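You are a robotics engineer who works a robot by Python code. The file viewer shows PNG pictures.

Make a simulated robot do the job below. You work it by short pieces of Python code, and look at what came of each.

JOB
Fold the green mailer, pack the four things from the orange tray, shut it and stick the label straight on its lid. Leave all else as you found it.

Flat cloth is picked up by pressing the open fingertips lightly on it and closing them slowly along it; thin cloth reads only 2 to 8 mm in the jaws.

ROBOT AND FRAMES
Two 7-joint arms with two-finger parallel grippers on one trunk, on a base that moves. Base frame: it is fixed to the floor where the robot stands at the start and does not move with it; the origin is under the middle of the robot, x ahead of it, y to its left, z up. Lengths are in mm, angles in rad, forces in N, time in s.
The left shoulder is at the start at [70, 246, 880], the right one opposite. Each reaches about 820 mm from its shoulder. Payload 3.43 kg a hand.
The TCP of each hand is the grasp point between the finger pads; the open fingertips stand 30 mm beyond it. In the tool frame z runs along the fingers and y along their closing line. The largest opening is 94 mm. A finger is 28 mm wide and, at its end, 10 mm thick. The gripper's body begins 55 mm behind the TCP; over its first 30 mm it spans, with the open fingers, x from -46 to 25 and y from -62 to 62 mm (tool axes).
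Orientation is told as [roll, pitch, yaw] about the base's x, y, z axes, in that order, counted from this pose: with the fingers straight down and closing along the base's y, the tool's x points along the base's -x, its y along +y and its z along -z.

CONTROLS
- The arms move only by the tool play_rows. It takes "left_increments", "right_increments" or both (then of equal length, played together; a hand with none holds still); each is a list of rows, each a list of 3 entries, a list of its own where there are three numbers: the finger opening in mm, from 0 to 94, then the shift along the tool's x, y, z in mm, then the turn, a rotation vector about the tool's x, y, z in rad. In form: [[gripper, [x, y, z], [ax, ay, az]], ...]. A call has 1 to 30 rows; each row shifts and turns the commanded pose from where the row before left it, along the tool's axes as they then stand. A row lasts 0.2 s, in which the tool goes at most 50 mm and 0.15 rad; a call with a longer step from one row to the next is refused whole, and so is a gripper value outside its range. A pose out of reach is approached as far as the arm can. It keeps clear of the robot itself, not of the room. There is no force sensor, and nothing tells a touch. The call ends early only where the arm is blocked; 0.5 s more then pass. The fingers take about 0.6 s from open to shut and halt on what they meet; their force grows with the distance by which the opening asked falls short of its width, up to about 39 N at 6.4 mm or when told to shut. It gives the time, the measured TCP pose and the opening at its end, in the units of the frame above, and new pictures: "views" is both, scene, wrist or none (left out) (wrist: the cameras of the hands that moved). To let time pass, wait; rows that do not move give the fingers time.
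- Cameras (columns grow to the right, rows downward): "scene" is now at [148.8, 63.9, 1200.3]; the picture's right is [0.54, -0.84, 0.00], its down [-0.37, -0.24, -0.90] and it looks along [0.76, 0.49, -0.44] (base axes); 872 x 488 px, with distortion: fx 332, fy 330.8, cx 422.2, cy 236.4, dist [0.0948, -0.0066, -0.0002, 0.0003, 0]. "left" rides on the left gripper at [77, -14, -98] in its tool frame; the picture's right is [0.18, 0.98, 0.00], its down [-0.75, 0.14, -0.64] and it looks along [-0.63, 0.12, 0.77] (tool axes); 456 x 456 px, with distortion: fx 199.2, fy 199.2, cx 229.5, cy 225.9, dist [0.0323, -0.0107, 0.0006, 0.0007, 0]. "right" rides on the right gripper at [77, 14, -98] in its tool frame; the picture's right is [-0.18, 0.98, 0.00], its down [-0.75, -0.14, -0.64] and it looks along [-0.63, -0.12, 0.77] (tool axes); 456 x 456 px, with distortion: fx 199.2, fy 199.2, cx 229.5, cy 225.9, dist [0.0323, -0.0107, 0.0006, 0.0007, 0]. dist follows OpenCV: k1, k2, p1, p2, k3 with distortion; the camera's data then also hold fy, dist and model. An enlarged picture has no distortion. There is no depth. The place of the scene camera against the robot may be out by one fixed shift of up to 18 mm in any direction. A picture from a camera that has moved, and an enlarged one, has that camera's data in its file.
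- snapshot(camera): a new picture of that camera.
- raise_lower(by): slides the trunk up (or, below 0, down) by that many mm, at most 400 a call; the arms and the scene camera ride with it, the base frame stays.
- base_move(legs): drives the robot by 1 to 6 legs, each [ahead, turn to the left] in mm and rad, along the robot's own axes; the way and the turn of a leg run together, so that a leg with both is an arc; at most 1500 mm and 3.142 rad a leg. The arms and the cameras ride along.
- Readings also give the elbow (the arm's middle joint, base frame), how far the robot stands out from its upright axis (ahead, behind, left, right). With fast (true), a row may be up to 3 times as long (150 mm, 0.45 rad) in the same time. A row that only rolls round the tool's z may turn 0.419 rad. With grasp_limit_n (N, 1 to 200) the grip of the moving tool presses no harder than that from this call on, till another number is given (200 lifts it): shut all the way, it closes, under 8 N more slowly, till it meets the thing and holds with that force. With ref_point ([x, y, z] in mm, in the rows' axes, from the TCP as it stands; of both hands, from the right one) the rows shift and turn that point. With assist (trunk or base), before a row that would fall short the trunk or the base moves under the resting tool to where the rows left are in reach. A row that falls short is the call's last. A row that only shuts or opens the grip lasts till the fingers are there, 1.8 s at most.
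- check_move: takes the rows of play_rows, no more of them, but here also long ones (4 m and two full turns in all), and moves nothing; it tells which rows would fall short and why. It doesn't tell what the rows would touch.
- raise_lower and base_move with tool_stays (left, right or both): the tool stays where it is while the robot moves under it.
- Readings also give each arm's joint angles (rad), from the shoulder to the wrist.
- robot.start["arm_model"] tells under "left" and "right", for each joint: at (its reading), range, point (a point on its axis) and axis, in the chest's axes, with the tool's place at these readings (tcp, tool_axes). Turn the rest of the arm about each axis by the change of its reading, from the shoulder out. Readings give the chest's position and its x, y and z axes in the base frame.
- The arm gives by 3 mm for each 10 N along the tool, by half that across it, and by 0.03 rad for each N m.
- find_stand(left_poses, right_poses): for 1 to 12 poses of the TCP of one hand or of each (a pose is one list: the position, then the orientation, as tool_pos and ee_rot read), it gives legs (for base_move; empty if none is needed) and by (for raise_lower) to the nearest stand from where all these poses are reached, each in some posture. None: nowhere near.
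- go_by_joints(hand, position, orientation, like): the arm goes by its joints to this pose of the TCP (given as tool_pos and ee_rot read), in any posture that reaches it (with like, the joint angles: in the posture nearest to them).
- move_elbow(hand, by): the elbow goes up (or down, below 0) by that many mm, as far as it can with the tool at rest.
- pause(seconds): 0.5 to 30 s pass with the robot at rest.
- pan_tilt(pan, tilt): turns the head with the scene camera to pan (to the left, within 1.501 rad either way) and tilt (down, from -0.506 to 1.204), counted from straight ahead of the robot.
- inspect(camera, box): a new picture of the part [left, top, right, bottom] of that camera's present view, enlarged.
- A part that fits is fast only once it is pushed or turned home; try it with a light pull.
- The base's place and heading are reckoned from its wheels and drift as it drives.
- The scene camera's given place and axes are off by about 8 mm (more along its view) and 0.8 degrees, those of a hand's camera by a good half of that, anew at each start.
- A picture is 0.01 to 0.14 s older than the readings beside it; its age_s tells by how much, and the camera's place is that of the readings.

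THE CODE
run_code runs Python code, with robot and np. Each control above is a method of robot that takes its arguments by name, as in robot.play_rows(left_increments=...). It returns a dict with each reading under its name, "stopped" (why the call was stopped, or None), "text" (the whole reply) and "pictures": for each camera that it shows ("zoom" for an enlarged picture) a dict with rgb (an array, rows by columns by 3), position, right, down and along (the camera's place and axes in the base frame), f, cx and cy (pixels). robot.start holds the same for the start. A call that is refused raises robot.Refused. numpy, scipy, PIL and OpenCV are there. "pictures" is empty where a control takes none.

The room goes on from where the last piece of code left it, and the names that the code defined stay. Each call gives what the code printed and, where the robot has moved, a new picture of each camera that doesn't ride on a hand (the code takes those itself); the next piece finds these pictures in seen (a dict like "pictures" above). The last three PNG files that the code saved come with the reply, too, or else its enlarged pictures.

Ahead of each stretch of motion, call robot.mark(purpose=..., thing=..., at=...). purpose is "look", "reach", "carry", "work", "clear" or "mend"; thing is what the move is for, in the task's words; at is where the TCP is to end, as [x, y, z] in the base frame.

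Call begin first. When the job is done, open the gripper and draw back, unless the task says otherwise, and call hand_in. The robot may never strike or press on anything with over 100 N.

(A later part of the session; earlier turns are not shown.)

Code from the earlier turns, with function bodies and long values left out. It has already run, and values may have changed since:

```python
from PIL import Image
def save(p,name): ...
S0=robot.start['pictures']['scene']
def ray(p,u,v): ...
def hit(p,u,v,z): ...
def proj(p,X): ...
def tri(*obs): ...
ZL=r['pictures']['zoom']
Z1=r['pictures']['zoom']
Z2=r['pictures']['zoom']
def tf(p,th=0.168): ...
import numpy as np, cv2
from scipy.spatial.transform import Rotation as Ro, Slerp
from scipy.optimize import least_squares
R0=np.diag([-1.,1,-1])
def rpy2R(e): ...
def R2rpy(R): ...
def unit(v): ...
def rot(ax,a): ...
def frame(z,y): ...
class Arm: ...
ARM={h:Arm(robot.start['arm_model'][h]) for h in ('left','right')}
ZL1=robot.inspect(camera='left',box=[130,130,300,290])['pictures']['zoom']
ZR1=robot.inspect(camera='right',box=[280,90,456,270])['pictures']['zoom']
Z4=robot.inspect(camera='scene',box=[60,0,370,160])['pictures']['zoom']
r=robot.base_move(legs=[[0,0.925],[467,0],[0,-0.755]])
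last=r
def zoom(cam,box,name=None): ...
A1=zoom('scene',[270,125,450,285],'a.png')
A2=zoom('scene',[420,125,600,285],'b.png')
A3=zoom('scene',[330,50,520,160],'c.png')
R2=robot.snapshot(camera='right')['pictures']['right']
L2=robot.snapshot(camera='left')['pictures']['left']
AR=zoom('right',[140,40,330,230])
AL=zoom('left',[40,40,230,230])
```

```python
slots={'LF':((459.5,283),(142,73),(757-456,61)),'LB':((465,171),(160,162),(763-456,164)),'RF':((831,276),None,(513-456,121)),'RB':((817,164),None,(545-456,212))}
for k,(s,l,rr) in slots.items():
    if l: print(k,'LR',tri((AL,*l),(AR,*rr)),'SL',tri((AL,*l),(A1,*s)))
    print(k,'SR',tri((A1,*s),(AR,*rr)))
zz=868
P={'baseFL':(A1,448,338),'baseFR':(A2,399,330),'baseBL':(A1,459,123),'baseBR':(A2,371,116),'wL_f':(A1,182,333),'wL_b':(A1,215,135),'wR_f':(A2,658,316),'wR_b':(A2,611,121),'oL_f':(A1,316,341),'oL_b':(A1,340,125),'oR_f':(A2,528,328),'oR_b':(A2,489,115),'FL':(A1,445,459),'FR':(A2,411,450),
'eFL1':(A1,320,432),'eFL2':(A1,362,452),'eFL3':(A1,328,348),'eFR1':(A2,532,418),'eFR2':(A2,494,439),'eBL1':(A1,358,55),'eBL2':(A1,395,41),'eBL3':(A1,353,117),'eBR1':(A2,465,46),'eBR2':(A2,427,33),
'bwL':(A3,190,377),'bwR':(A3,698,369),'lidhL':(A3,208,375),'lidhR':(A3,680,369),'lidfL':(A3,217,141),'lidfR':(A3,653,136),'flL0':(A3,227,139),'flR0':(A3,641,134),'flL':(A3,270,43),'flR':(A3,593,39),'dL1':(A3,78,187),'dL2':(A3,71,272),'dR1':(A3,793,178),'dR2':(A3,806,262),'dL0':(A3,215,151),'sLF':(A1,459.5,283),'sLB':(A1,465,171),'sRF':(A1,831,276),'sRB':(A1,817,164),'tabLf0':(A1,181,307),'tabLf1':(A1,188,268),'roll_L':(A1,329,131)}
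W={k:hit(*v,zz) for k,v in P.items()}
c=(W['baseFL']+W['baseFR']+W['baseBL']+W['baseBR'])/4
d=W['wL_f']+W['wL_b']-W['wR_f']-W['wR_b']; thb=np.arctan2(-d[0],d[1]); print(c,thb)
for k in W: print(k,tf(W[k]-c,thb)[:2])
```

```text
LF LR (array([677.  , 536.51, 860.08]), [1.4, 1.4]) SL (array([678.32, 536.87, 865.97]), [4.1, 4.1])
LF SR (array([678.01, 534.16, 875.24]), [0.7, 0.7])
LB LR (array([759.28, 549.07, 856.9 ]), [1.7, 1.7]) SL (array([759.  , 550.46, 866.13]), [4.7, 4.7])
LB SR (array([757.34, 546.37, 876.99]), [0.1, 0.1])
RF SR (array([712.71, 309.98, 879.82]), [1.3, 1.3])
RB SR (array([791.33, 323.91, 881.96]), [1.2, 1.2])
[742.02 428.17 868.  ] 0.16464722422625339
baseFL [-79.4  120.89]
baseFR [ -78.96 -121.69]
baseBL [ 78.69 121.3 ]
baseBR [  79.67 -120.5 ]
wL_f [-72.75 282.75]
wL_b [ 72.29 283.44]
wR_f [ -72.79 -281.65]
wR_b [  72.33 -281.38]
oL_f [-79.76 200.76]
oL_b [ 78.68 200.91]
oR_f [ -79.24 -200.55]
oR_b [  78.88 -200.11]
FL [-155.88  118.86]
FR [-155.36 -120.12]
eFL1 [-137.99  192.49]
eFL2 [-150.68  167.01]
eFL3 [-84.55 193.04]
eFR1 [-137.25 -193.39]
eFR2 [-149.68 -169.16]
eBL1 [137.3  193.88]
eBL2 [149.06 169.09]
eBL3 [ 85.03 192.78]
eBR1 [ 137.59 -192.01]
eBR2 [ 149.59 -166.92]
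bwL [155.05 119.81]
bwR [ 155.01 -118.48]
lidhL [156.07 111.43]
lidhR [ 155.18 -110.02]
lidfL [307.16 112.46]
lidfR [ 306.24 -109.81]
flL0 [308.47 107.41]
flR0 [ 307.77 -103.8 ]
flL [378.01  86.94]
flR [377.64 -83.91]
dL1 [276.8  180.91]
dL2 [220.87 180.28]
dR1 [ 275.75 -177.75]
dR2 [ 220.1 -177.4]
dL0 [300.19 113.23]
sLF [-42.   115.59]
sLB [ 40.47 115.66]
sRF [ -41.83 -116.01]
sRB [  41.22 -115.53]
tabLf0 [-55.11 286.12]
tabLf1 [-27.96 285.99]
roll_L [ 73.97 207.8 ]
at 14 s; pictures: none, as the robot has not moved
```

```python
from scipy import ndimage as ndi
def green_edge(p,step=4):
    im=cv2.GaussianBlur(p['rgb'].astype(np.float32),(0,0),0.7)
    r_,g,b=im[...,0],im[...,1],im[...,2]
    m=((g>r_*1.25)&(g>b*1.1)&(g>30)).astype(np.uint8)
    m=cv2.morphologyEx(m,cv2.MORPH_CLOSE,np.ones((5,5),np.uint8))
    n,lab,st,_=cv2.connectedComponentsWithStats(m); k=1+np.argmax(st[1:,4]); m=(lab==k).astype(np.uint8)
    cs=max(cv2.findContours(m,cv2.RETR_EXTERNAL,cv2.CHAIN_APPROX_NONE)[0],key=len)[:,0].astype(float)
    out=[]; H,Wd=m.shape
    for i in range(0,len(cs),step):
        a=cs[i]; t=cs[(i+5)%len(cs)]-cs[i-5]
        if np.linalg.norm(t)<8 or a.min()<8 or a[0]>Wd-9 or a[1]>H-9: continue
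        t=unit(t); nn=np.array([-t[1],t[0]])
        q=a+nn*4
        if m[int(round(q[1])),int(round(q[0]))]: nn=-nn
        s=np.arange(-4,6.01,0.25); pts=a[None]+s[:,None]*nn
        pr=np.stack([ndi.map_coordinates(im[...,c],[pts[:,1],pts[:,0]],order=1) for c in range(3)],1)
        o=pr[-1]
        if not(o[0]>o[2]*1.15 and o[0]>90 and o[0]>o[1]*0.97): continue
        if pr[:,1].min()<pr[0,1]*0.85: continue   # cut edge visible: skip
        h=(pr[0,0]+o[0])/2; j=np.argmax(pr[:,0]>h)
        if j==0: continue
        sj=s[j-1]+0.25*(h-pr[j-1,0])/(pr[j,0]-pr[j-1,0])
        out.append(a+sj*nn)
    return np.array(out)
def normc(p,uv):
    uv=np.atleast_2d(np.array(uv,float)); fx=p['f']; fy=p.get('fy',fx)
    K=np.array([[fx,0,p['cx']],[0,fy,p['cy']],[0,0,1.]]); D=np.array(p['dist'],float) if 'dist' in p else np.zeros(5)
    n=cv2.undistortPointsIter(uv[:,None],K,D,None,None,(3,100,1e-9))[:,0]
    return np.c_[n,np.ones(len(n))]
print(Z1['along'],robot.start['pictures']['scene']['along'])
views=[('scene',A1,1),('scene',A2,1),('scene',A3,1),('left',AL,1),('right',AR,1),('left',L2,1),('right',R2,1),('scene',Z1,0),('scene',Z2,0),('scene',Z4,0),('left',ZL1,0),('right',ZR1,0),('left',ZL,0)]
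E=[green_edge(v[1]) for v in views]; print([len(e) for e in E])
```

```text
[ 0.76  0.49 -0.44] [ 0.76  0.49 -0.44]
[175, 154, 342, 182, 199, 101, 175, 232, 292, 236, 266, 112, 27]
at 14 s; pictures: none, as the robot has not moved
```

```python
names=['xf','yw','e_x0','e_y1','e_y2','e_x1','xo','yo','xi','yi','xl','yl','xfl','yfl','yd','xd1','xd2','xd0','e_xr']
d0=np.array([155.6,119.5,150,168,193,137.5,79.2,200.5,72.5,282.3,307,111.3,378,105.6,179,276,220.5,300,153.])
def segs(d):
    xf,yw,ex0,ey1,ey2,ex1,xo,yo,xi,yi,xl,yl,xfl,yfl,yd,xd1,xd2,xd0,exr=d
    S=[((-xf,15),(-xf,yw)),((-exr,yw),(-ex0,ey1)),((-ex0,ey1),(-ex1,ey2)),((-ex1,ey2),(-85,ey2)),((-xo,ey2),(-xo,yo)),((-xi,yo),(-xi,yi)),((-xi,yi),(-57,yi)),((-25,yi),(25,yi)),((57,yi),(xi,yi)),((xi,yi),(xi,yo)),((xo,yo),(xo,ey2)),((85,ey2),(ex1,ey2)),((ex1,ey2),(ex0,ey1)),((ex0,ey1),(exr,yw)),((xd2,yd),(xd1,yd)),((xd1,yd),(xd0,yl)),((xl,yfl),(xfl-20,yfl)),((xfl,yfl-20),(xfl,0))]
    S=np.array(S,float); return np.concatenate([S,S*[1,-1]])
cams=['scene','left','right']
def corr(p,cam,cal,head=None):
    C=np.stack([p['right'],p['down'],p['along']],1); x=cal[cam]
    o=np.array(p['position'])+C@x[:3]
    if cam=='scene':
        hd=np.arctan2(-0,1) if head is None else head
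        o=o+rot([0,0,1],hd)@cal['shift']
    C2=C@Ro.from_rotvec(x[3:6]).as_matrix()
    q=dict(p); q['position']=o; q['right'],q['down'],q['along']=C2.T; return q
def unpack(x):
    cal={c:x[6*i:6*i+6]*[1,1,1,.01,.01,.01] for i,c in enumerate(cams)}; cal['shift']=x[18:21]
    return cal,x[21],x[22:25],x[25:28],x[28:]
NC=[normc(v[1],e) for v,e in zip(views,E)]
def planar(x):
    cal,z,p0,p1,d=unpack(x); out=[]
    for (cam,p,k),n in zip(views,NC):
        q=corr(p,cam,cal,0.143 if k else 0); D=n@np.stack([q['right'],q['down'],q['along']])
        X=q['position']+D*((z-q['position'][2])/D[:,2])[:,None]
        pp=p1 if k else p0
        out.append((X[:,:2]-pp[:2])@rot([0,0,1],pp[2]/100)[:2,:2])
    return out
def assign(x,thr):
    S=segs(x[28:]); res=[]
    for U in planar(x):
        a=S[:,0];t=S[:,1]-a;l=np.linalg.norm(t,axis=1);t=t/l[:,None]
        s=((U[:,None]-a)*t).sum(2); sc=np.clip(s,0,l); dd=np.linalg.norm(U[:,None]-a-sc[...,None]*t,axis=2)
        j=dd.argmin(1); i=np.arange(len(U)); ok=(dd[i,j]<thr)&(s[i,j]>2)&(s[i,j]<l[j]-2); res.append((i[ok],j[ok]))
    return res
def resid(x,asg,det=False):
    S=segs(x[28:]); a=S[:,0];t=S[:,1]-a;t/=np.linalg.norm(t,axis=1)[:,None]; n=np.c_[-t[:,1],t[:,0]]
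    rs=[((U[i]-a[j])*n[j]).sum(1) for U,(i,j) in zip(planar(x),asg)]
    if det: return rs
    pri=np.r_[x[0:3]/[5,5,8],x[3:6]/0.9,x[6:9]/2.8,x[9:12]/0.5,x[12:15]/2.8,x[15:18]/0.5,x[18:21]/8,(x[28:]-d0)/20]
    return np.r_[np.concatenate(rs)/2.5,pri]
x=np.r_[np.zeros(21),866,742,428,16.5,740,436,16.8,d0]
x[22:25]=[742,436,16.8]; x[25:28]=[742,428,16.5]
for thr in (25,15,8,4,2.5,2):
    asg=assign(x,thr); sol=least_squares(resid,x,args=(asg,),loss='soft_l1',f_scale=1.0 if thr<10 else 2); x=sol.x
    print(thr,[ (len(q),round(float(q.std()),2)) for q in resid(x,asg,True)])
CAL,zb,p0,p1,dd=unpack(x); print(CAL,zb,p0,p1); print(dict(zip(names,dd.round(1))))
print(np.sqrt(np.diag(np.linalg.inv(sol.jac.T@sol.jac)))[:28])
XB=x.copy()
```

```text
25 [(129, 0.6), (111, 0.58), (293, 0.51), (137, 4.61), (154, 4.59), (74, 4.09), (130, 3.41), (173, 0.96), (220, 0.52), (171, 1.16), (208, 4.06), (87, 2.42), (15, 1.04)]
15 [(133, 0.47), (113, 0.48), (289, 0.22), (130, 1.86), (147, 2.29), (77, 2.28), (130, 1.84), (178, 0.39), (222, 0.42), (177, 0.54), (208, 1.51), (89, 1.73), (17, 0.81)]
8 [(131, 0.42), (113, 0.42), (290, 0.1), (132, 1.1), (142, 0.86), (74, 1.17), (128, 1.07), (179, 0.38), (221, 0.39), (177, 0.45), (203, 0.79), (87, 1.35), (16, 0.8)]
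4 [(133, 0.41), (112, 0.42), (291, 0.1), (131, 0.57), (142, 0.66), (73, 1.01), (126, 0.78), (180, 0.38), (221, 0.38), (177, 0.44), (204, 0.53), (86, 0.67), (16, 0.8)]
2.5 [(133, 0.41), (113, 0.42), (291, 0.09), (131, 0.56), (141, 0.64), (71, 0.89), (127, 0.77), (180, 0.38), (221, 0.38), (176, 0.44), (204, 0.53), (87, 0.66), (17, 0.78)]
2 [(133, 0.41), (113, 0.42), (291, 0.09), (131, 0.57), (140, 0.6), (68, 0.84), (123, 0.72), (179, 0.38), (220, 0.38), (177, 0.44), (204, 0.53), (86, 0.66), (17, 0.78)]
{'scene': array([-5.46,  2.18,  3.07,  0.  ,  0.01,  0.01]), 'left': array([-1.84,  0.62, -3.25, -0.  , -0.  ,  0.  ]), 'right': array([ 1.8 , -0.1 ,  1.99,  0.01,  0.  , -0.  ]), 'shift': array([-7.45,  4.23, -6.58])} 864.9496978893809 [736.84 430.73  15.71] [732.72 429.54  15.95]
{'xf': np.float64(154.9), 'yw': np.float64(119.5), 'e_x0': np.float64(149.8), 'e_y1': np.float64(166.0), 'e_y2': np.float64(191.7), 'e_x1': np.float64(136.9), 'xo': np.float64(79.5), 'yo': np.float64(200.5), 'xi': np.float64(74.0), 'yi': np.float64(280.4), 'xl': np.float64(307.0), 'yl': np.float64(111.2), 'xfl': np.float64(377.1), 'yfl': np.float64(105.5), 'yd': np.float64(178.1), 'xd1': np.float64(276.0), 'xd2': np.float64(220.5), 'xd0': np.float64(299.6), 'e_xr': np.float64(152.6)}
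[3.29 2.02 1.69 0.07 0.08 0.08 2.63 2.13 3.03 0.11 0.13 0.1  2.59 2.13 2.99 0.22 0.13 0.1  2.74 4.13 3.49 2.84 2.7  2.65 0.13 2.59 2.59 0.11]
at 14 s; pictures: none, as the robot has not moved
```

```python
open('/workdir/lib2.py','w').write('''
from scipy.interpolate import PchipInterpolator
from scipy.spatial.transform import RotationSpline
D2R=np.pi/180
X_,Y_,Z_=np.eye(3)
def B2W(p): return BO+rot(Z_,BTH)@np.array(p,float)
def W2B(p): return (np.array(p,float)-BO)@rot(Z_,BTH)
def meas(h): return np.array(last[h+'_tool_pos']),rpy2R(last[h+'_ee_rot'])
def toB(p,R): return W2B(p),rot(Z_,-BTH)@R
def toW(p,R): return B2W(p),rot(Z_,BTH)@R
def cur(h):
    p,R=toB(*CMD[h][:2]); return (p,R,CMD[h][2])
def sync(h):
    p,R=meas(h); CMD[h]=(p,R,CMD[h][2])
def ang(Ra,Rb): return np.linalg.norm(Ro.from_matrix(Ra.T@Rb).as_rotvec())
def spline(wps,v=40,w=0.13):
    P=np.array([k[0] for k in wps],float); Rs=[k[1] for k in wps]; G=np.array([k[2] for k in wps],float)
    dt=[max(np.linalg.norm(P[i+1]-P[i])/(wps[i+1][3] if len(wps[i+1])>3 else v),ang(Rs[i],Rs[i+1])/w,0.3) for i in range(len(P)-1)]
    T=np.r_[0,np.cumsum(dt)]
    fp=PchipInterpolator(T,P); fr=Slerp(T,Ro.from_matrix(np.array(Rs)))
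    def f(s):
        t=min(max(s,0),1)*T[-1]; return fp(t),fr(min(t,T[-1])).as_matrix(),float(np.interp(t,T,G))
    return f,T[-1]
def sample(fs,n):
    while True:
        out={h:[f(i/n) for i in range(n+1)] for h,f in fs.items()}
        if all(np.linalg.norm(a[0]-b[0])<49 and ang(a[1],b[1])<0.148 for q in out.values() for a,b in zip(q,q[1:])): return {h:q[1:] for h,q in out.items()}
        n+=1
def plan(v=40,w=0.13,n=None,**hs):
    fs={};T=0
    for h,wps in hs.items():
        fs[h],t=spline([cur(h)]+list(wps),v,w); T=max(T,t)
    return sample(fs,n or max(1,int(np.ceil(T))))
def mkrows(start,seq):
    p,R=start[:2]; rows=[]
    for k in seq:
        p2,R2=toW(k[0],k[1]); rows.append([float(np.clip(k[2],0,94)),(R.T@(p2-p)).tolist(),Ro.from_matrix(R.T@R2).as_rotvec().tolist()]); p,R=p2,R2
    return rows
def check(pl):
    for h,seq in pl.items():
        s=seq if len(seq)<=30 else [seq[int(round(i))] for i in np.linspace(0,len(seq)-1,30)]
        print(h,len(seq),robot.check_move(**{h+'_increments':mkrows(CMD[h],s)})['text'])
def report(hs=('left','right')):
    for h in hs:
        p,R=toB(*meas(h)); c=cur(h)
        print(h,'B',p.round(1),'dev',(p-c[0]).round(1),'rdev',Ro.from_matrix(R@c[1].T).as_rotvec().round(3).tolist(),'gap',last[h+'_finger_gap'],'q',last[h+'_joint angles'])
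def run(pl,quiet=False,**kw):
    global last
    N=len(next(iter(pl.values()))); nc=int(np.ceil(N/30)); cuts=np.linspace(0,N,nc+1).round().astype(int)
    for a,b in zip(cuts,cuts[1:]):
        args={h+'_increments':mkrows(CMD[h],seq[a:b]) for h,seq in pl.items()}
        last=robot.play_rows(**args,**kw)
        for h,seq in pl.items(): CMD[h]=(*toW(*seq[b-1][:2]),seq[b-1][2])
        if last['stopped']:
            print('STOPPED',last['stopped'],last['text']); report(); return False
    if not quiet: print('t',last['t']); report()
    return True
def mark(purpose,thing,pB): robot.mark(purpose=purpose,thing=thing,at=[round(float(v),1) for v in B2W(pB)])
def chestT():
    return np.array(last['chest position']),np.array(last['chest axes']).T
def simik(h,seq,q=None,verbose=True):
    o,C=chestT(); q=np.array(last[h+'_joint angles']) if q is None else q; out=[];mx=0;em=0
    for k in seq:
        p,R=toW(k[0],k[1]); q2,e=ARM[h].ik(C.T@(p-o),C.T@R,q); mx=max(mx,np.abs(q2-q).max()); em=max(em,e); q=q2; out.append(q)
    if verbose: print(h,'maxerr %.3f maxstep %.2f'%(em,mx),'q',q.round(2),'elbowB',W2B(o+C@ARM[h].fk(q,True)[2][3]).round(0))
    return out
def cc(p,cam): return corr(p,cam,CAL,last['robot x, y, heading'][2])
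def snap(cam): return cc(robot.snapshot(camera=cam)['pictures'][cam],cam)
def zm(cam,box): return cc(robot.inspect(camera=cam,box=[int(b) for b in box])['pictures']['zoom'],cam)
def hitB(p,u,v,z=0): return W2B(hit(p,u,v,BO[2]+z))
def projB(p,X): return proj(p,np.array([B2W(x) for x in np.atleast_2d(X)]))
def triB(*obs):
    X,e=tri(*obs); return W2B(X).round(1),e
def hand(yaw=0,rx=0,ry=0): return rot(X_,rx*D2R)@rot(Y_,ry*D2R)@rot(Z_,yaw*D2R)@R0
def tip(p,R,g,off=(0,0,30),*v): return (np.array(p,float)-R@np.array(off,float),R,g,*v)
''')
exec(open('/workdir/lib2.py').read())
BO=np.array([732.7,429.5,865.]); BTH=0.1595
BO0=BO.copy(); BTH0=BTH
CMD={h:(*meas(h),94) for h in ('left','right')}
report()
RH=hand(90,rx=20); print(RH)
pl=plan(right=[tip([20,-65,60],RH,50),tip([20,-65,5],RH,50)]); check(pl); simik('right',pl['right'])
RL=hand(-90,ry=-6); print(RL)
pl=plan(left=[tip([-130,140,80],RL,70),tip([-130,140,0],RL,70)]); check(pl); simik('left',pl['left']);
```

```text
left B [-43.3 443.6 533.9] dev [0. 0. 0.] rdev [0.0, 0.0, 0.0] gap 94.0 q [2.96, -0.045, -0.695, 1.148, 1.066, -2.398, 0.276]
right B [ 10.5  27.4 449.7] dev [0. 0. 0.] rdev [0.0, 0.0, 0.0] gap 94.3 q [2.449, 0.065, 1.278, 1.058, 1.588, 2.311, -3.012]
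[[-0.   -1.    0.  ]
 [-0.94  0.    0.34]
 [-0.34  0.   -0.94]]
right 14 right hand would fall short: row 2, 3, 4, 5, 6, 7, 8, 9, 10, 11, 12 (row 2: joint 7 at its end (1 is at the shoulder); short by 8.0 mm and 0.052 rad; another posture of the arm reaches the last pose; with assist the robot looks for a place from which the rows are in reach)
right maxerr 0.718 maxstep 1.15 q [ 2.37 -0.32  0.07  1.85  1.19 -0.73 -1.98] elbowB [-168. -137.  490.]
[[-0.    0.99  0.1 ]
 [ 1.    0.    0.  ]
 [-0.    0.1  -0.99]]
left 16 left hand would fall short: row 2, 3, 4, 5, 6, 7, 8, 9, 10, 11, 12, 13, 14, 15, 16 (row 2: the arm would meet the robot's body; short by 30.0 mm and 0.07 rad; another posture of the arm reaches the last pose; with assist the robot looks for a place from which the rows are in reach)
left maxerr 0.450 maxstep 1.20 q [ 2.41  0.22  0.53  2.45 -1.46 -0.61  0.45] elbowB [-163.  308.  509.]
at 14 s; pictures: scene
```

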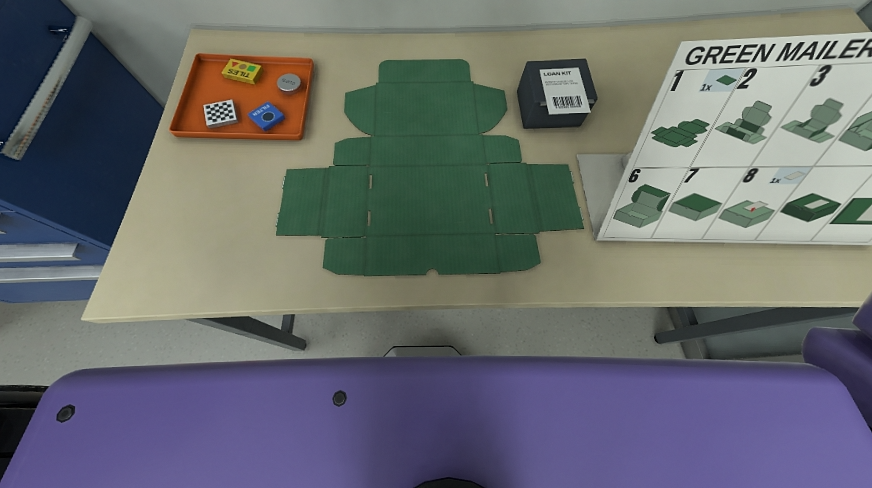

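```python
rng=np.random.default_rng(0)
def allik(h,p,R,n=60,dz=0):
    o,C=chestT(); o=o+[0,0,dz]; pw,Rw=toW(p,R); A=ARM[h]; S=[]
    for i in range(n):
        q,e=A.ik(C.T@(pw-o),C.T@Rw,rng.uniform(A.rg[:,0],A.rg[:,1]))
        if e<2e-3:
            ps=A.fk(q,True)[2]; S.append((q,ps[3],ps[5],np.minimum(q-A.rg[:,0],A.rg[:,1]-q).min()))
    return S
def showik(h,p,R,**k):
    S=allik(h,p,R,**k)
    for sg in (1,-1):
        T=sorted([s for s in S if s[0][5]*sg>0],key=lambda s:s[1][2])
        for s in T[::max(1,len(T)//6)]: print(s[0].round(2),'el',s[1].round(0),'wr',s[2].round(0),'m %.2f'%s[3])
print('right holder'); showik('right',*tip([20,0,5],hand(90,rx=20),50)[:2])
print('left front'); showik('left',*tip([-130,140,0],hand(-90,ry=-6),50)[:2])
print('left ear'); showik('left',*tip([100,220,0],hand(0,rx=-6),50)[:2])
```

```text
right holder
[0.7  0.38 2.29 1.77 0.34 2.01 1.87] el [ 263. -334. -200.] wr [ 469.  -87. -103.] m 0.27
[0.85 0.48 2.11 1.77 0.58 1.82 2.04] el [ 281. -358. -166.] wr [ 469.  -87. -103.] m 0.46
[1.69 0.53 1.14 1.77 1.5  1.02 2.41] el [ 333. -369.   20.] wr [ 469.  -87. -103.] m 0.59
[2.   0.33 0.78 1.77 2.01 0.69 2.33] el [ 334. -321.   97.] wr [ 469.  -87. -103.] m 0.67
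[2.01 0.32 0.77 1.77 2.03 0.68 2.33] el [ 334. -319.   99.] wr [ 469.  -87. -103.] m 0.68
[2.2  0.05 0.5  1.77 2.81 0.49 1.87] el [ 319. -248.  151.] wr [ 469.  -87. -103.] m 0.05
[ 2.36 -0.35  0.21  1.77 -2.45  0.64  1.05] el [ 281. -141.  170.] wr [ 469.  -87. -103.] m 0.05
[ 0.52  0.2   2.52  1.77 -1.54 -2.28  0.09] el [ 234. -286. -237.] wr [ 469.  -87. -103.] m 0.05
[ 0.56  0.24  2.47  1.77 -1.52 -2.22  0.08] el [ 241. -297. -230.] wr [ 469.  -87. -103.] m 0.09
[ 0.83  0.47  2.14  1.77 -1.43 -1.85  0.05] el [ 279. -355. -171.] wr [ 469.  -87. -103.] m 0.43
[ 0.85  0.48  2.11  1.77 -1.42 -1.83  0.04] el [ 281. -358. -166.] wr [ 469.  -87. -103.] m 0.45
[ 0.98  0.54  1.96  1.77 -1.38 -1.69  0.02] el [ 294. -371. -138.] wr [ 469.  -87. -103.] m 0.60
[ 1.97  0.36  0.82  1.77 -0.83 -0.73 -0.41] el [ 335. -328.   88.] wr [ 469.  -87. -103.] m 0.74
[ 2.18  0.1   0.54  1.77 -0.23 -0.51 -0.91] el [ 322. -261.  144.] wr [ 469.  -87. -103.] m 0.50
[ 2.29 -0.14  0.35  1.77  0.5  -0.51 -1.46] el [ 303. -196.  167.] wr [ 469.  -87. -103.] m 0.26
[ 2.34 -0.27  0.26  1.77  0.86 -0.59 -1.68] el [ 289. -160.  171.] wr [ 469.  -87. -103.] m 0.13
left front
[ 0.21  0.58  2.41  2.45 -0.69  2.81  1.4 ] el [ 145.  388. -243.] wr [293. 125. -96.] m 0.05
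[0.63 0.83 2.05 2.45 0.04 2.28 2.12] el [ 208.  443. -164.] wr [293. 125. -96.] m 0.07
[1.17 0.92 1.57 2.45 0.46 1.88 2.52] el [253. 458. -78.] wr [293. 125. -96.] m 0.07
[1.61 0.86 1.17 2.45 0.72 1.58 2.76] el [280. 448.  -3.] wr [293. 125. -96.] m 0.07
[ 2.48  0.08  0.49  2.45  1.48  0.45 -2.95] el [269. 256. 213.] wr [293. 126. -96.] m 0.05
[ 2.52  0.    0.47  2.45  1.57  0.36 -2.94] el [259. 233. 221.] wr [293. 126. -96.] m 0.06
[ 2.69 -0.35  0.42  2.45 -2.39  0.08  1.33] el [210. 135. 230.] wr [293. 126. -96.] m 0.05
[ 2.64 -0.24  0.43  2.45  2.21  0.09  2.95] el [227. 166. 231.] wr [293. 126. -96.] m 0.05
[ 0.22  0.58  2.41  2.45 -1.32 -2.81  0.76] el [ 145.  389. -242.] wr [293. 125. -95.] m 0.05
[ 0.34  0.68  2.31  2.45 -1.4  -2.6   0.69] el [ 168.  412. -218.] wr [293. 126. -96.] m 0.06
[ 0.53  0.79  2.14  2.45 -1.43 -2.37  0.64] el [ 196.  435. -183.] wr [293. 125. -96.] m 0.07
[ 1.48  0.89  1.28  2.45 -1.49 -1.67  0.56] el [273. 453. -26.] wr [293. 125. -96.] m 0.07
[ 1.85  0.77  0.96  2.45 -1.49 -1.38  0.54] el [291. 430.  45.] wr [293. 126. -96.] m 0.07
[-1.08  2.51 -2.36  2.45 -1.49 -1.15  0.52] el [297. 400.  98.] wr [293. 125. -95.] m 0.05
[ 2.59 -0.14  0.44  2.45 -1.25 -0.19  0.22] el [241. 192. 229.] wr [293. 125. -96.] m 0.07
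[ 2.69 -0.35  0.42  2.45  0.77 -0.08 -1.74] el [210. 135. 230.] wr [293. 126. -96.] m 0.05
[ 2.68 -0.32  0.43  2.45  0.29 -0.06 -1.29] el [215. 144. 231.] wr [293. 126. -96.] m 0.07
left ear
[0.72 0.55 2.51 1.57 0.09 2.29 2.9 ] el [ 256.  383. -177.] wr [544. 232. -95.] m 0.05
[0.74 0.58 2.47 1.57 0.16 2.25 2.95] el [ 258.  390. -169.] wr [544. 232. -95.] m 0.06
[0.75 0.59 2.46 1.57 0.17 2.24 2.95] el [ 258.  391. -168.] wr [544. 232. -95.] m 0.05
[ 1.16  0.8   1.85  1.57  0.81  1.78 -2.95] el [277. 434. -80.] wr [544. 232. -95.] m 0.05
[ 1.17  0.8   1.85  1.57  0.82  1.78 -2.95] el [277. 434. -80.] wr [544. 232. -95.] m 0.05
[ 1.49  0.82  1.41  1.57  1.15  1.52 -2.83] el [289. 437. -22.] wr [544. 232. -95.] m 0.18
[ 1.72  0.76  1.1   1.57  1.39  1.34 -2.77] el [297. 427.  21.] wr [544. 232. -95.] m 0.23
[ 2.14  0.36  0.39  1.57  2.28  0.86 -2.93] el [316. 339. 126.] wr [544. 232. -95.] m 0.07
[ 2.18 -0.35 -0.28  1.57 -2.6   0.92  2.42] el [312. 156. 134.] wr [544. 232. -95.] m 0.06
[ 0.72  0.55  2.51  1.57 -1.38 -2.29  1.43] el [ 256.  383. -177.] wr [545. 232. -95.] m 0.05
[ 0.79  0.63  2.39  1.57 -1.35 -2.18  1.4 ] el [ 260.  400. -158.] wr [545. 232. -95.] m 0.18
[ 1.04  0.77  2.02  1.57 -1.26 -1.9   1.33] el [ 272.  428. -104.] wr [544. 232. -95.] m 0.54
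[ 1.37  0.82  1.57  1.57 -1.15 -1.62  1.24] el [285. 438. -43.] wr [545. 232. -95.] m 0.94
[ 1.57  0.8   1.31  1.57 -1.07 -1.46  1.18] el [291. 435.  -8.] wr [544. 232. -95.] m 0.94
[ 2.18 -0.34 -0.27  1.57  1.02 -0.92 -0.23] el [312. 157. 135.] wr [544. 232. -95.] m 0.06
[ 2.19 -0.32 -0.26  1.57  0.99 -0.9  -0.22] el [313. 161. 137.] wr [545. 232. -95.] m 0.08
at 14 s; pictures: none, as the robot has not moved
```

```python
Sn=snap('scene')
print('board top-left',triB((Sn,681,42),(corr(S0,'scene',CAL,0),604,112)),'bottom-left',hitB(Sn,597,240),'plate',hitB(Sn,577,154))
print('disp',hitB(Sn,523,128),hitB(Sn,581,126),'tray',hitB(Sn,302,139,0),'table edge',hitB(Sn,430,311,-3),hitB(Sn,82,320,-3))
def gbj(h,k,like):
    global last
    p,R=toW(k[0],k[1])
    last=robot.go_by_joints(hand=h,position=p.tolist(),orientation=R2rpy(R).tolist(),like=list(like))
    CMD[h]=(p,R,CMD[h][2]); print(last['stopped'],last['t']); report([h])
k=tip([20,-60,130],hand(90,rx=15),94)
q=simik('right',[k],np.array([1.3,0.6,1.6,1.8,-1.3,-1.4,0]))[-1]
mark('reach','green mailer',k[0])
gbj('right',k,q)
```

```text
board top-left (array([  51. , -298.3,  263.4]), [0.1, 0.1]) bottom-left [ -95.05 -297.3     0.  ] plate [  95.91 -302.28    0.  ]
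disp [ 167.66 -204.5     0.  ] [ 167.39 -324.57    0.  ] tray [146.65 258.63   0.  ] table edge [-217.1     6.15   -3.  ] [-209.16  540.18   -3.  ]
right maxerr 0.000 maxstep 0.38 q [ 1.55  0.74  1.67  1.88 -0.92 -1.7   0.07] elbowB [-150. -405.  314.]
None 19.4
right B [ 19.5 -66.  159.7] dev [-0.5  1.7  0.7] rdev [0.001, -0.003, -0.0] gap 94.3 q [1.646, 0.74, 1.567, 1.885, -0.906, -1.627, 0.037]
at 19 s; pictures: scene
```

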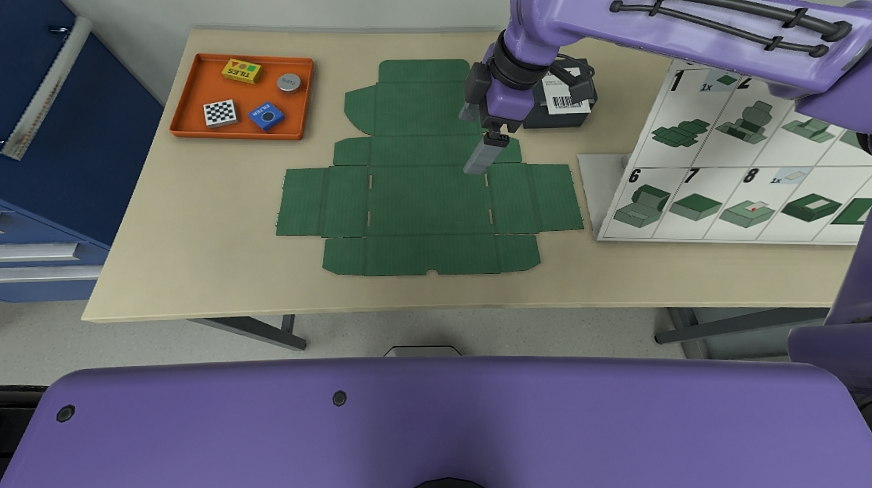

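```python
open('/workdir/lib3.py','w').write('''
def mailer(a):
    """panel polygons in B; a: dict of fold angles in deg"""
    g=lambda k:a.get(k,0)*D2R
    P={}
    def H(o,ax,t):
        T=np.eye(4); T[:3,:3]=rot(ax,t); T[:3,3]=np.array(o)-T[:3,:3]@np.array(o); return T
    def add(n,T,pts): P[n]=np.array([(T@[x,y,0,1])[:3] for x,y in pts])
    zc=-1.5; I=np.eye(4)
    add('base',I,[(-79,-121),(79,-121),(79,121),(-79,121)])
    for n,s in (('F',-1),('B',1)):
        T=H([79*s,0,zc],[0,-s,0],g(n)); add(n,T,[(79*s,-119.5),(155*s,-119.5),(155*s,119.5),(79*s,119.5)])
        for m,t in (('L',1),('R',-1)):
            add('e'+n+m,T@H([0,119.5*t,zc],[t,0,0],g('e'+n+m)),[(82*s,119.5*t),(152.6*s,119.5*t),(149.8*s,166*t),(137*s,191.7*t),(82*s,191.7*t)])
    TL=T@H([155,0,zc],[0,-1,0],g('lid')); add('lid',TL,[(155,-111),(307,-111),(307,111),(155,111)])
    add('T',TL@H([307,0,zc],[0,-1,0],g('T')),[(307,-105.5),(362,-105.5),(373,-98),(377,-86),(377,86),(373,98),(362,105.5),(307,105.5)])
    for m,t in (('L',1),('R',-1)):
        add('d'+m,TL@H([0,111*t,zc],[t,0,0],g('d'+m)),[(157,111*t),(162,128*t),(180,153*t),(220.5,178*t),(276,178*t),(299.6,111*t)])
        T=H([0,121*t,zc],[t,0,0],g('o'+m)); add('o'+m,T,[(-79.5,121*t),(-79.5,200.5*t),(79.5,200.5*t),(79.5,121*t)])
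        T=T@H([0,200.5*t,zc],[t,0,0],g('r'+m)/2)@H([0,208*t,zc],[t,0,0],g('r'+m)/2); add('i'+m,T,[(-74,208*t),(-74,280.4*t),(74,280.4*t),(74,208*t)])
        for s in (-1,1): add('s'+m+str(s),I,[(25*s,113*t),(57*s,113*t),(57*s,118*t),(25*s,118*t)])
    return P
def fingers(p,R,g):
    out=[]
    for s in (-1,1):
        out.append(np.array([p+R@[x,s*(g/2+y),30] for x,y in ((-14,0),(14,0),(14,10),(-14,10))]))
    return out
def overlay(p,polys,name=None,col=(255,255,0),im=None):
    im=p['rgb'].copy() if im is None else im
    for Q in polys:
        Q=np.array(Q); Q=np.concatenate([np.linspace(a,b,6) for a,b in zip(Q,np.roll(Q,-1,0))])
        if ((np.array([B2W(x) for x in Q])-p['position'])@p['along']).min()<15: continue
        uv=projB(p,Q)
        if np.abs(uv).max()>5000: continue
        cv2.polylines(im,[(uv*16).round().astype(np.int32)],True,col,1,cv2.LINE_AA,4)
    if name: Image.fromarray(im).save(name)
    return im
def show(p,a,name=None,fing=True):
    im=overlay(p,mailer(a).values())
    if fing:
        for h in ('left','right'): im=overlay(p,fingers(*toB(*meas(h)),last[h+'_finger_gap']),col=(255,0,0),im=im)
    if name: Image.fromarray(im).save(name)
    return im
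''')
exec(open('/workdir/lib3.py').read())
ANG={}
p=zm('scene',[400,40,600,200]); show(p,ANG,'a.png')
w=snap('right'); im=show(w,ANG); Image.fromarray(im).resize((912,912),Image.LANCZOS).save('b.png')
w1=zm('right',[280,150,360,230]); w2=zm('right',[105,175,185,255]); Image.fromarray(np.hstack([show(w2,ANG),show(w1,ANG)])).save('c.png')
```

```text
at 19 s; pictures: a.png, b.png, c.png
```

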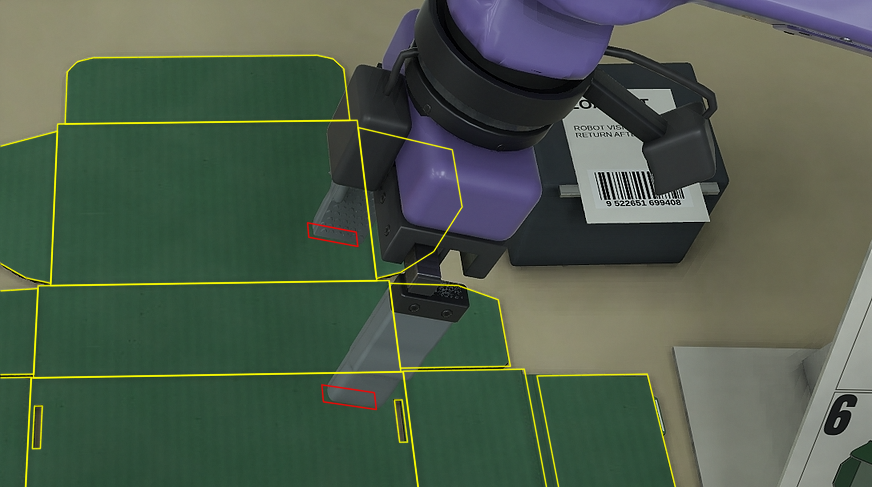

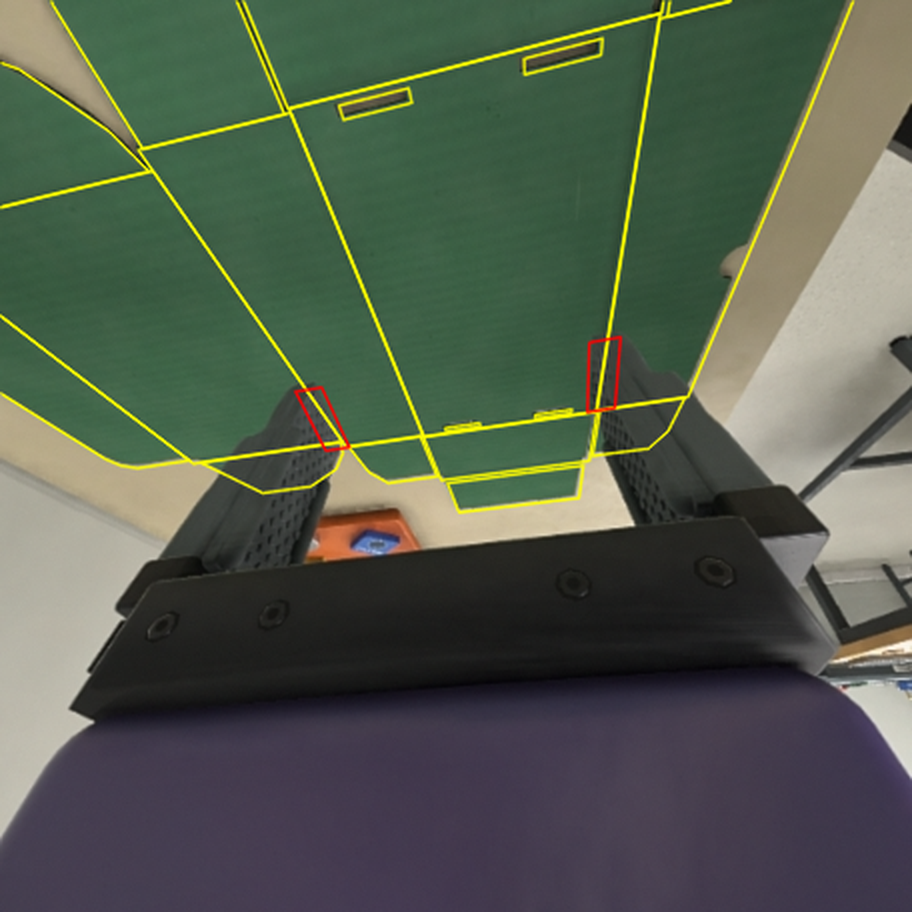

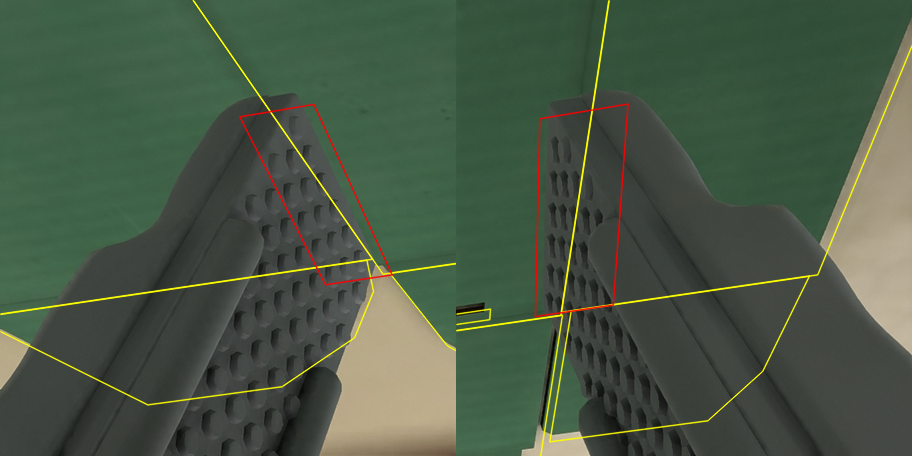

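```python
RH=hand(90,rx=20)
mark('reach','green mailer',tip([20,-60,2],RH,50)[0])
pl=plan(right=[tip([20,-60,14],RH,50)],v=35); check(pl); run(pl); print(last['right_elbow'],W2B(last['right_elbow']),last['chest position'])
pl=plan(right=[tip([20,-60,2],RH,50)],v=5); run(pl)
```

```text
right 4 every row is in reach
t 20.8
left B [-43.9 442.5 532.7] dev [-0.6 -1.1 -1.2] rdev [0.0, 0.0, 0.0] gap 94.0 q [2.96, -0.045, -0.695, 1.147, 1.068, -2.4, 0.278]
right B [ 20.3 -70.6  42. ] dev [ 0.3 -0.4 -0.2] rdev [-0.003, 0.001, 0.002] gap 50.1 q [1.382, 0.773, 1.525, 1.861, -1.197, -1.344, -0.155]
[639.0, -7.3, 1137.2] [-161.89 -416.37  272.2 ] [288.7, 376.1, 1179.6]
t 21.8
left B [-43.8 442.5 532.7] dev [-0.5 -1.1 -1.2] rdev [0.0, 0.0, 0.0] gap 94.0 q [2.96, -0.045, -0.695, 1.147, 1.068, -2.402, 0.278]
right B [ 19.5 -69.8  30.2] dev [-0.5  0.5  0. ] rdev [-0.005, -0.0, 0.002] gap 50.0 q [1.367, 0.77, 1.513, 1.852, -1.222, -1.319, -0.168]
at 22 s; pictures: scene
```

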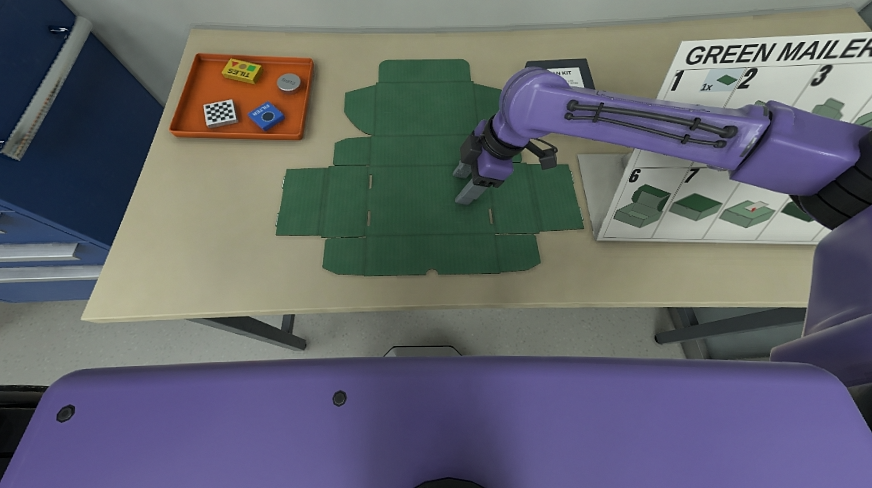

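```python
pl=plan(right=[tip([20,-60,-1],RH,50)],v=5); run(pl)
w=snap('right'); im=show(w,ANG); Image.fromarray(im).resize((912,912),Image.LANCZOS).save('b.png')
p=zm('scene',[430,150,530,220]); show(p,ANG,'a.png')
```

```text
t 22.3
left B [-44.  443.8 534.4] dev [-0.7  0.2  0.5] rdev [0.0, 0.0, 0.0] gap 94.0 q [2.96, -0.045, -0.695, 1.148, 1.068, -2.4, 0.276]
right B [ 19.5 -69.8  30. ] dev [-0.5  0.5  2.8] rdev [-0.001, -0.001, 0.001] gap 50.0 q [1.367, 0.768, 1.511, 1.848, -1.223, -1.316, -0.171]
at 22 s; pictures: scene, b.png, a.png
```

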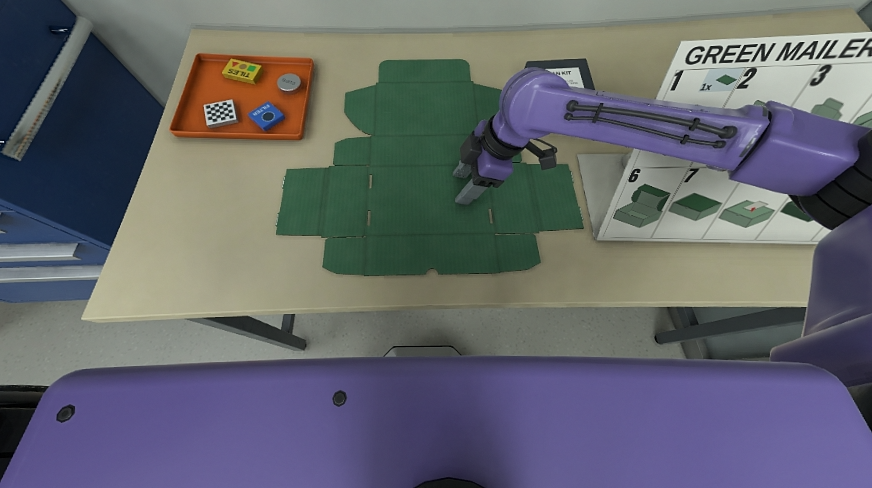

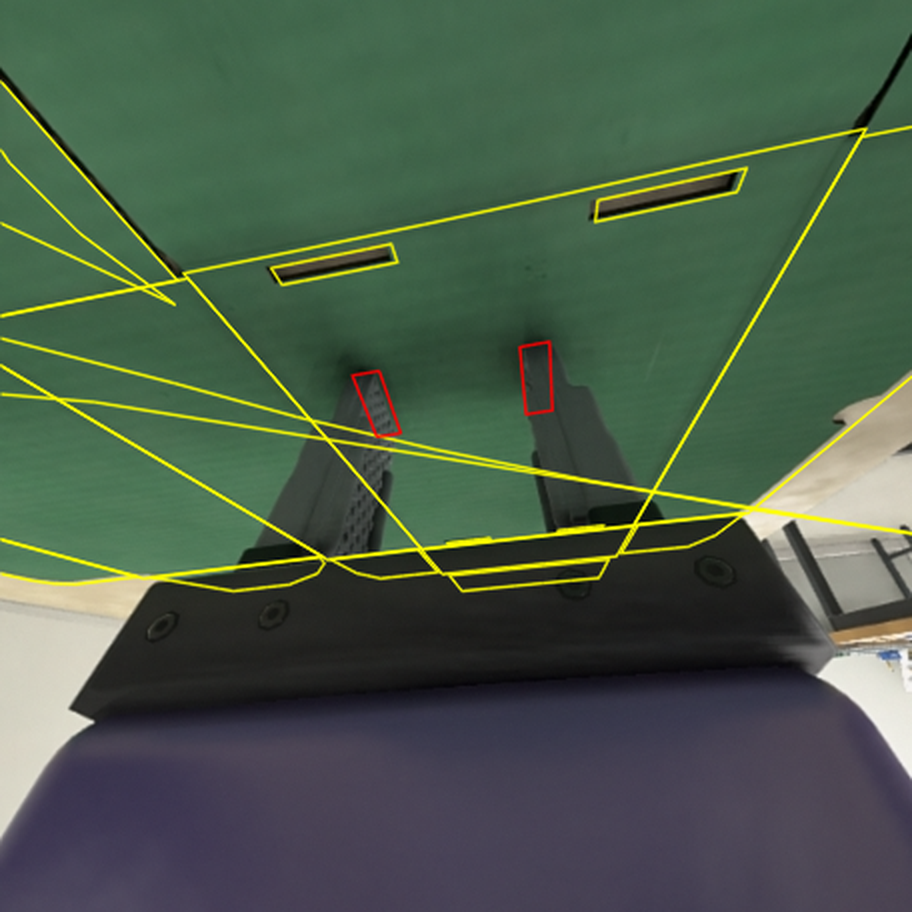

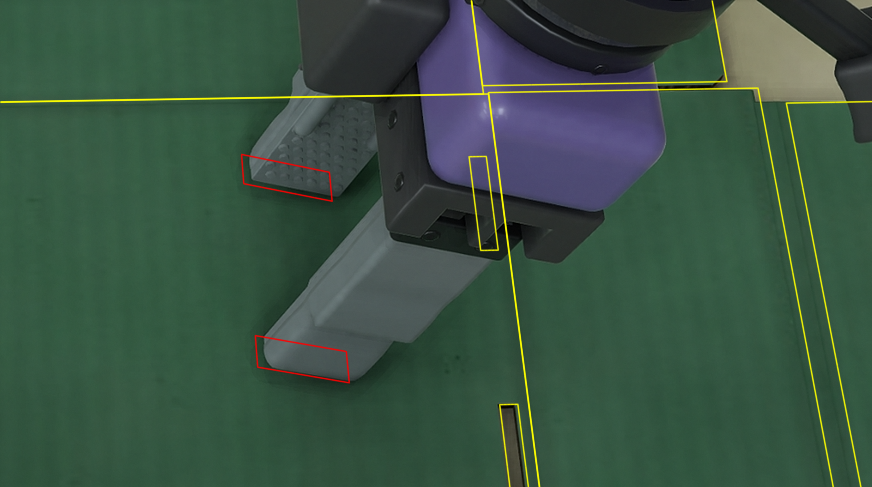

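```python
def resid2(x,asg): return np.r_[resid(x,asg),(x[21]-862.6)/0.3]
asg=assign(XB,2); sol=least_squares(resid2,XB,args=(asg,),loss='soft_l1',f_scale=2); XB=sol.x
CAL,zb,p0,p1,dd=unpack(XB); print(CAL,zb,p1,dd.round(1))
BO=np.array([p1[0],p1[1],zb]); BTH=p1[2]/100; BO0=BO.copy(); BTH0=BTH
c=cur('right'); k=(c[0]+[0,70,0.5],c[1],50)
mark('carry','green mailer',k[0])
pl=plan(right=[k],v=14); check(pl); run(pl)
```

```text
{'scene': array([-5.75,  2.61,  3.3 ,  0.  ,  0.01,  0.01]), 'left': array([-1.79, -0.24, -1.43, -0.  , -0.  ,  0.  ]), 'right': array([ 1.85, -1.12,  3.76,  0.01,  0.  , -0.  ]), 'shift': array([-6.86,  3.88, -8.26])} 862.6365100323482 [733.16 429.5   15.92] [155.  119.5 149.9 166.1 191.8 137.   79.5 200.5  74.  280.5 307.  111.2 377.2 105.6 178.2 276.1 220.5 299.8 152.7]
right 6 every row is in reach
t 24.0
left B [-44.4 443.5 536.7] dev [-0.5 -0.2  0.4] rdev [0.0, 0.0, 0.0] gap 94.0 q [2.96, -0.047, -0.695, 1.155, 1.063, -2.391, 0.269]
right B [18.8 -2.8 33. ] dev [-0.7 -2.6  2.9] rdev [-0.009, -0.0, 0.003] gap 49.9 q [1.365, 0.564, 1.511, 1.756, -1.265, -1.325, -0.042]
at 24 s; pictures: scene
```

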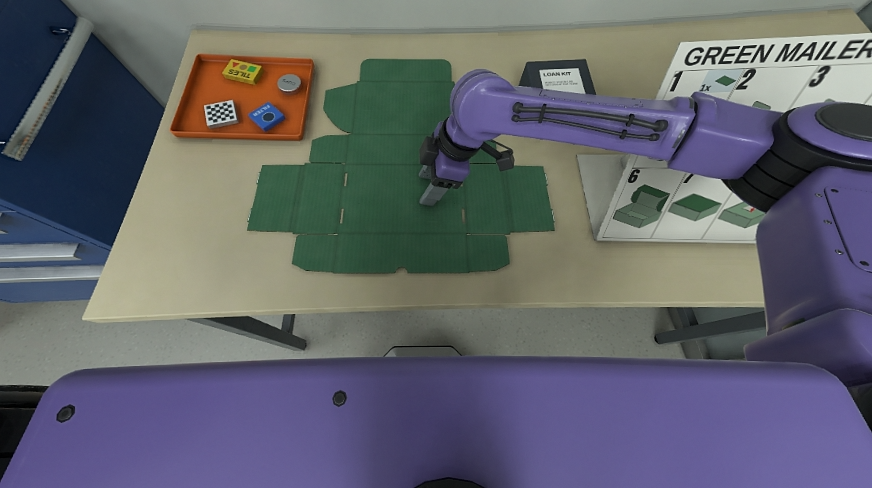

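```python
def fitflat(ps,use=None,guess=(0,0,0),upd=True):
    global BO,BTH
    S=segs(dd)
    if use is not None: S=S[use(S.mean(1))]
    U0=np.concatenate([[hitB(p,*uv)[:2] for uv in green_edge(p,3)] for p in ps])
    a=S[:,0];t=S[:,1]-a;l=np.linalg.norm(t,axis=1);t=t/l[:,None];n=np.c_[-t[:,1],t[:,0]]
    y=np.array(guess,float); T=lambda y:(U0-y[:2])@rot(Z_,y[2]/100)[:2,:2]
    for thr in (12,8,5,3,2,1.5):
        U=T(y); s=((U[:,None]-a)*t).sum(2); d_=np.linalg.norm(U[:,None]-a-np.clip(s,0,l)[...,None]*t,axis=2)
        j=d_.argmin(1); i=np.arange(len(U)); ok=(d_[i,j]<thr)&(s[i,j]>2)&(s[i,j]<l[j]-2); i,j=i[ok],j[ok]
        so=least_squares(lambda y:((T(y)[i]-a[j])*n[j]).sum(1),y,loss='soft_l1'); y=so.x
    print('fit',y,len(i),so.fun.std().round(2))
    if upd: BO=B2W([y[0],y[1],0]); BTH+=y[2]/100
p1_=zm('scene',[240,125,420,285]); p2_=zm('scene',[400,125,580,285]); p3_=zm('scene',[300,50,490,160])
fitflat([p1_,p2_,p3_],guess=(0,57,0)); report()
RL=hand(-90,ry=-5)
k=tip([-125,75,110],RL,94)
q=simik('left',[k],np.array([1.5,0.85,1.3,2.3,-1.4,-1.6,0.6]))[-1]
simik('left',[tip([-115,75,0],RL,94),tip([-20,75,50],RL,94)],q)
show(p1_,ANG,'a.png');
```

```text
fit [ 4.36 50.15 -2.28] 507 0.29
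left B [-57.7 392.1 536.7] dev [-0.5 -0.2  0.4] rdev [0.0, 0.0, 0.0] gap 94.0 q [2.96, -0.047, -0.695, 1.155, 1.063, -2.391, 0.269]
right B [ 15.7 -52.6  33. ] dev [-0.7 -2.7  2.9] rdev [-0.009, -0.0, 0.003] gap 49.9 q [1.365, 0.564, 1.511, 1.756, -1.265, -1.325, -0.042]
left maxerr 0.000 maxstep 0.40 q [ 1.77  0.87  1.44  2.44 -1.   -1.79  0.55] elbowB [-179.  408.  354.]
left maxerr 0.000 maxstep 0.44 q [ 1.59  0.77  1.41  2.07 -1.2  -1.69  0.26] elbowB [-156.  386.  317.]
at 24 s; pictures: a.png
```

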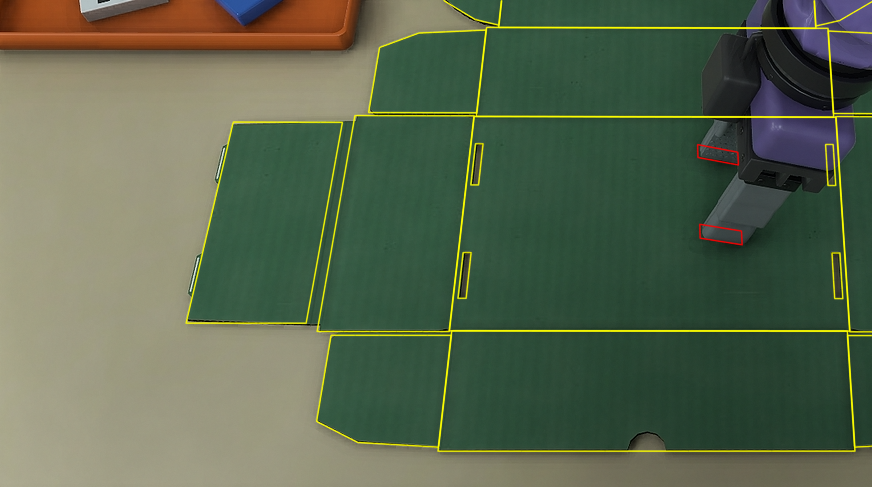

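```python
RL=hand(-90,ry=-5); PAD=(0,-47,30)
k=tip([-163,80,70],RL,94,PAD)
q=simik('left',[k],np.array([1.6,0.85,1.4,2.3,-1.3,-1.7,0.6]))[-1]
mark('reach','front wall of the green mailer',tip([-161,80,-3],RL,94,PAD)[0])
gbj('left',k,q)
pl=plan(left=[tip([-161,80,8],RL,94,PAD),tip([-161,80,-3.5],RL,94,PAD,6)],v=25); check(pl)
```

```text
left maxerr 0.000 maxstep 0.15 q [ 1.65  0.88  1.41  2.42 -1.15 -1.77  0.51] elbowB [-179.  411.  329.]
None 27.6
left B [-118.4   78.6  104.9] dev [ 0.4 -1.4  0.9] rdev [0.002, -0.002, 0.002] gap 94.0 q [1.738, 0.873, 1.33, 2.424, -1.157, -1.696, 0.492]
left 5 every row is in reach
at 28 s; pictures: scene
```

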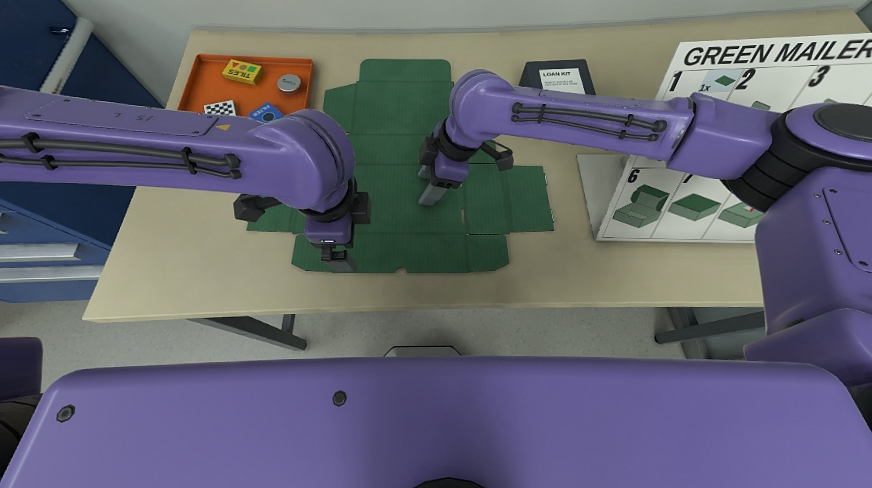

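```python
run(pl)
w=snap('left'); im=show(w,ANG); Image.fromarray(im).resize((912,912),Image.LANCZOS).save('b.png')
w1=zm('left',[120,140,200,220]); Image.fromarray(np.hstack([w1['rgb'],show(w1,ANG)])).save('c.png')
```

```text
t 29.0
left B [-117.    80.3   32.5] dev [-0.2  0.3  2. ] rdev [0.001, 0.002, 0.001] gap 93.9 q [1.567, 0.841, 1.23, 2.361, -1.436, -1.59, 0.466]
right B [ 15.7 -52.1  32.9] dev [-0.6 -2.2  2.8] rdev [-0.005, 0.001, 0.001] gap 49.9 q [1.363, 0.562, 1.511, 1.756, -1.267, -1.323, -0.044]
at 29 s; pictures: scene, b.png, c.png
```

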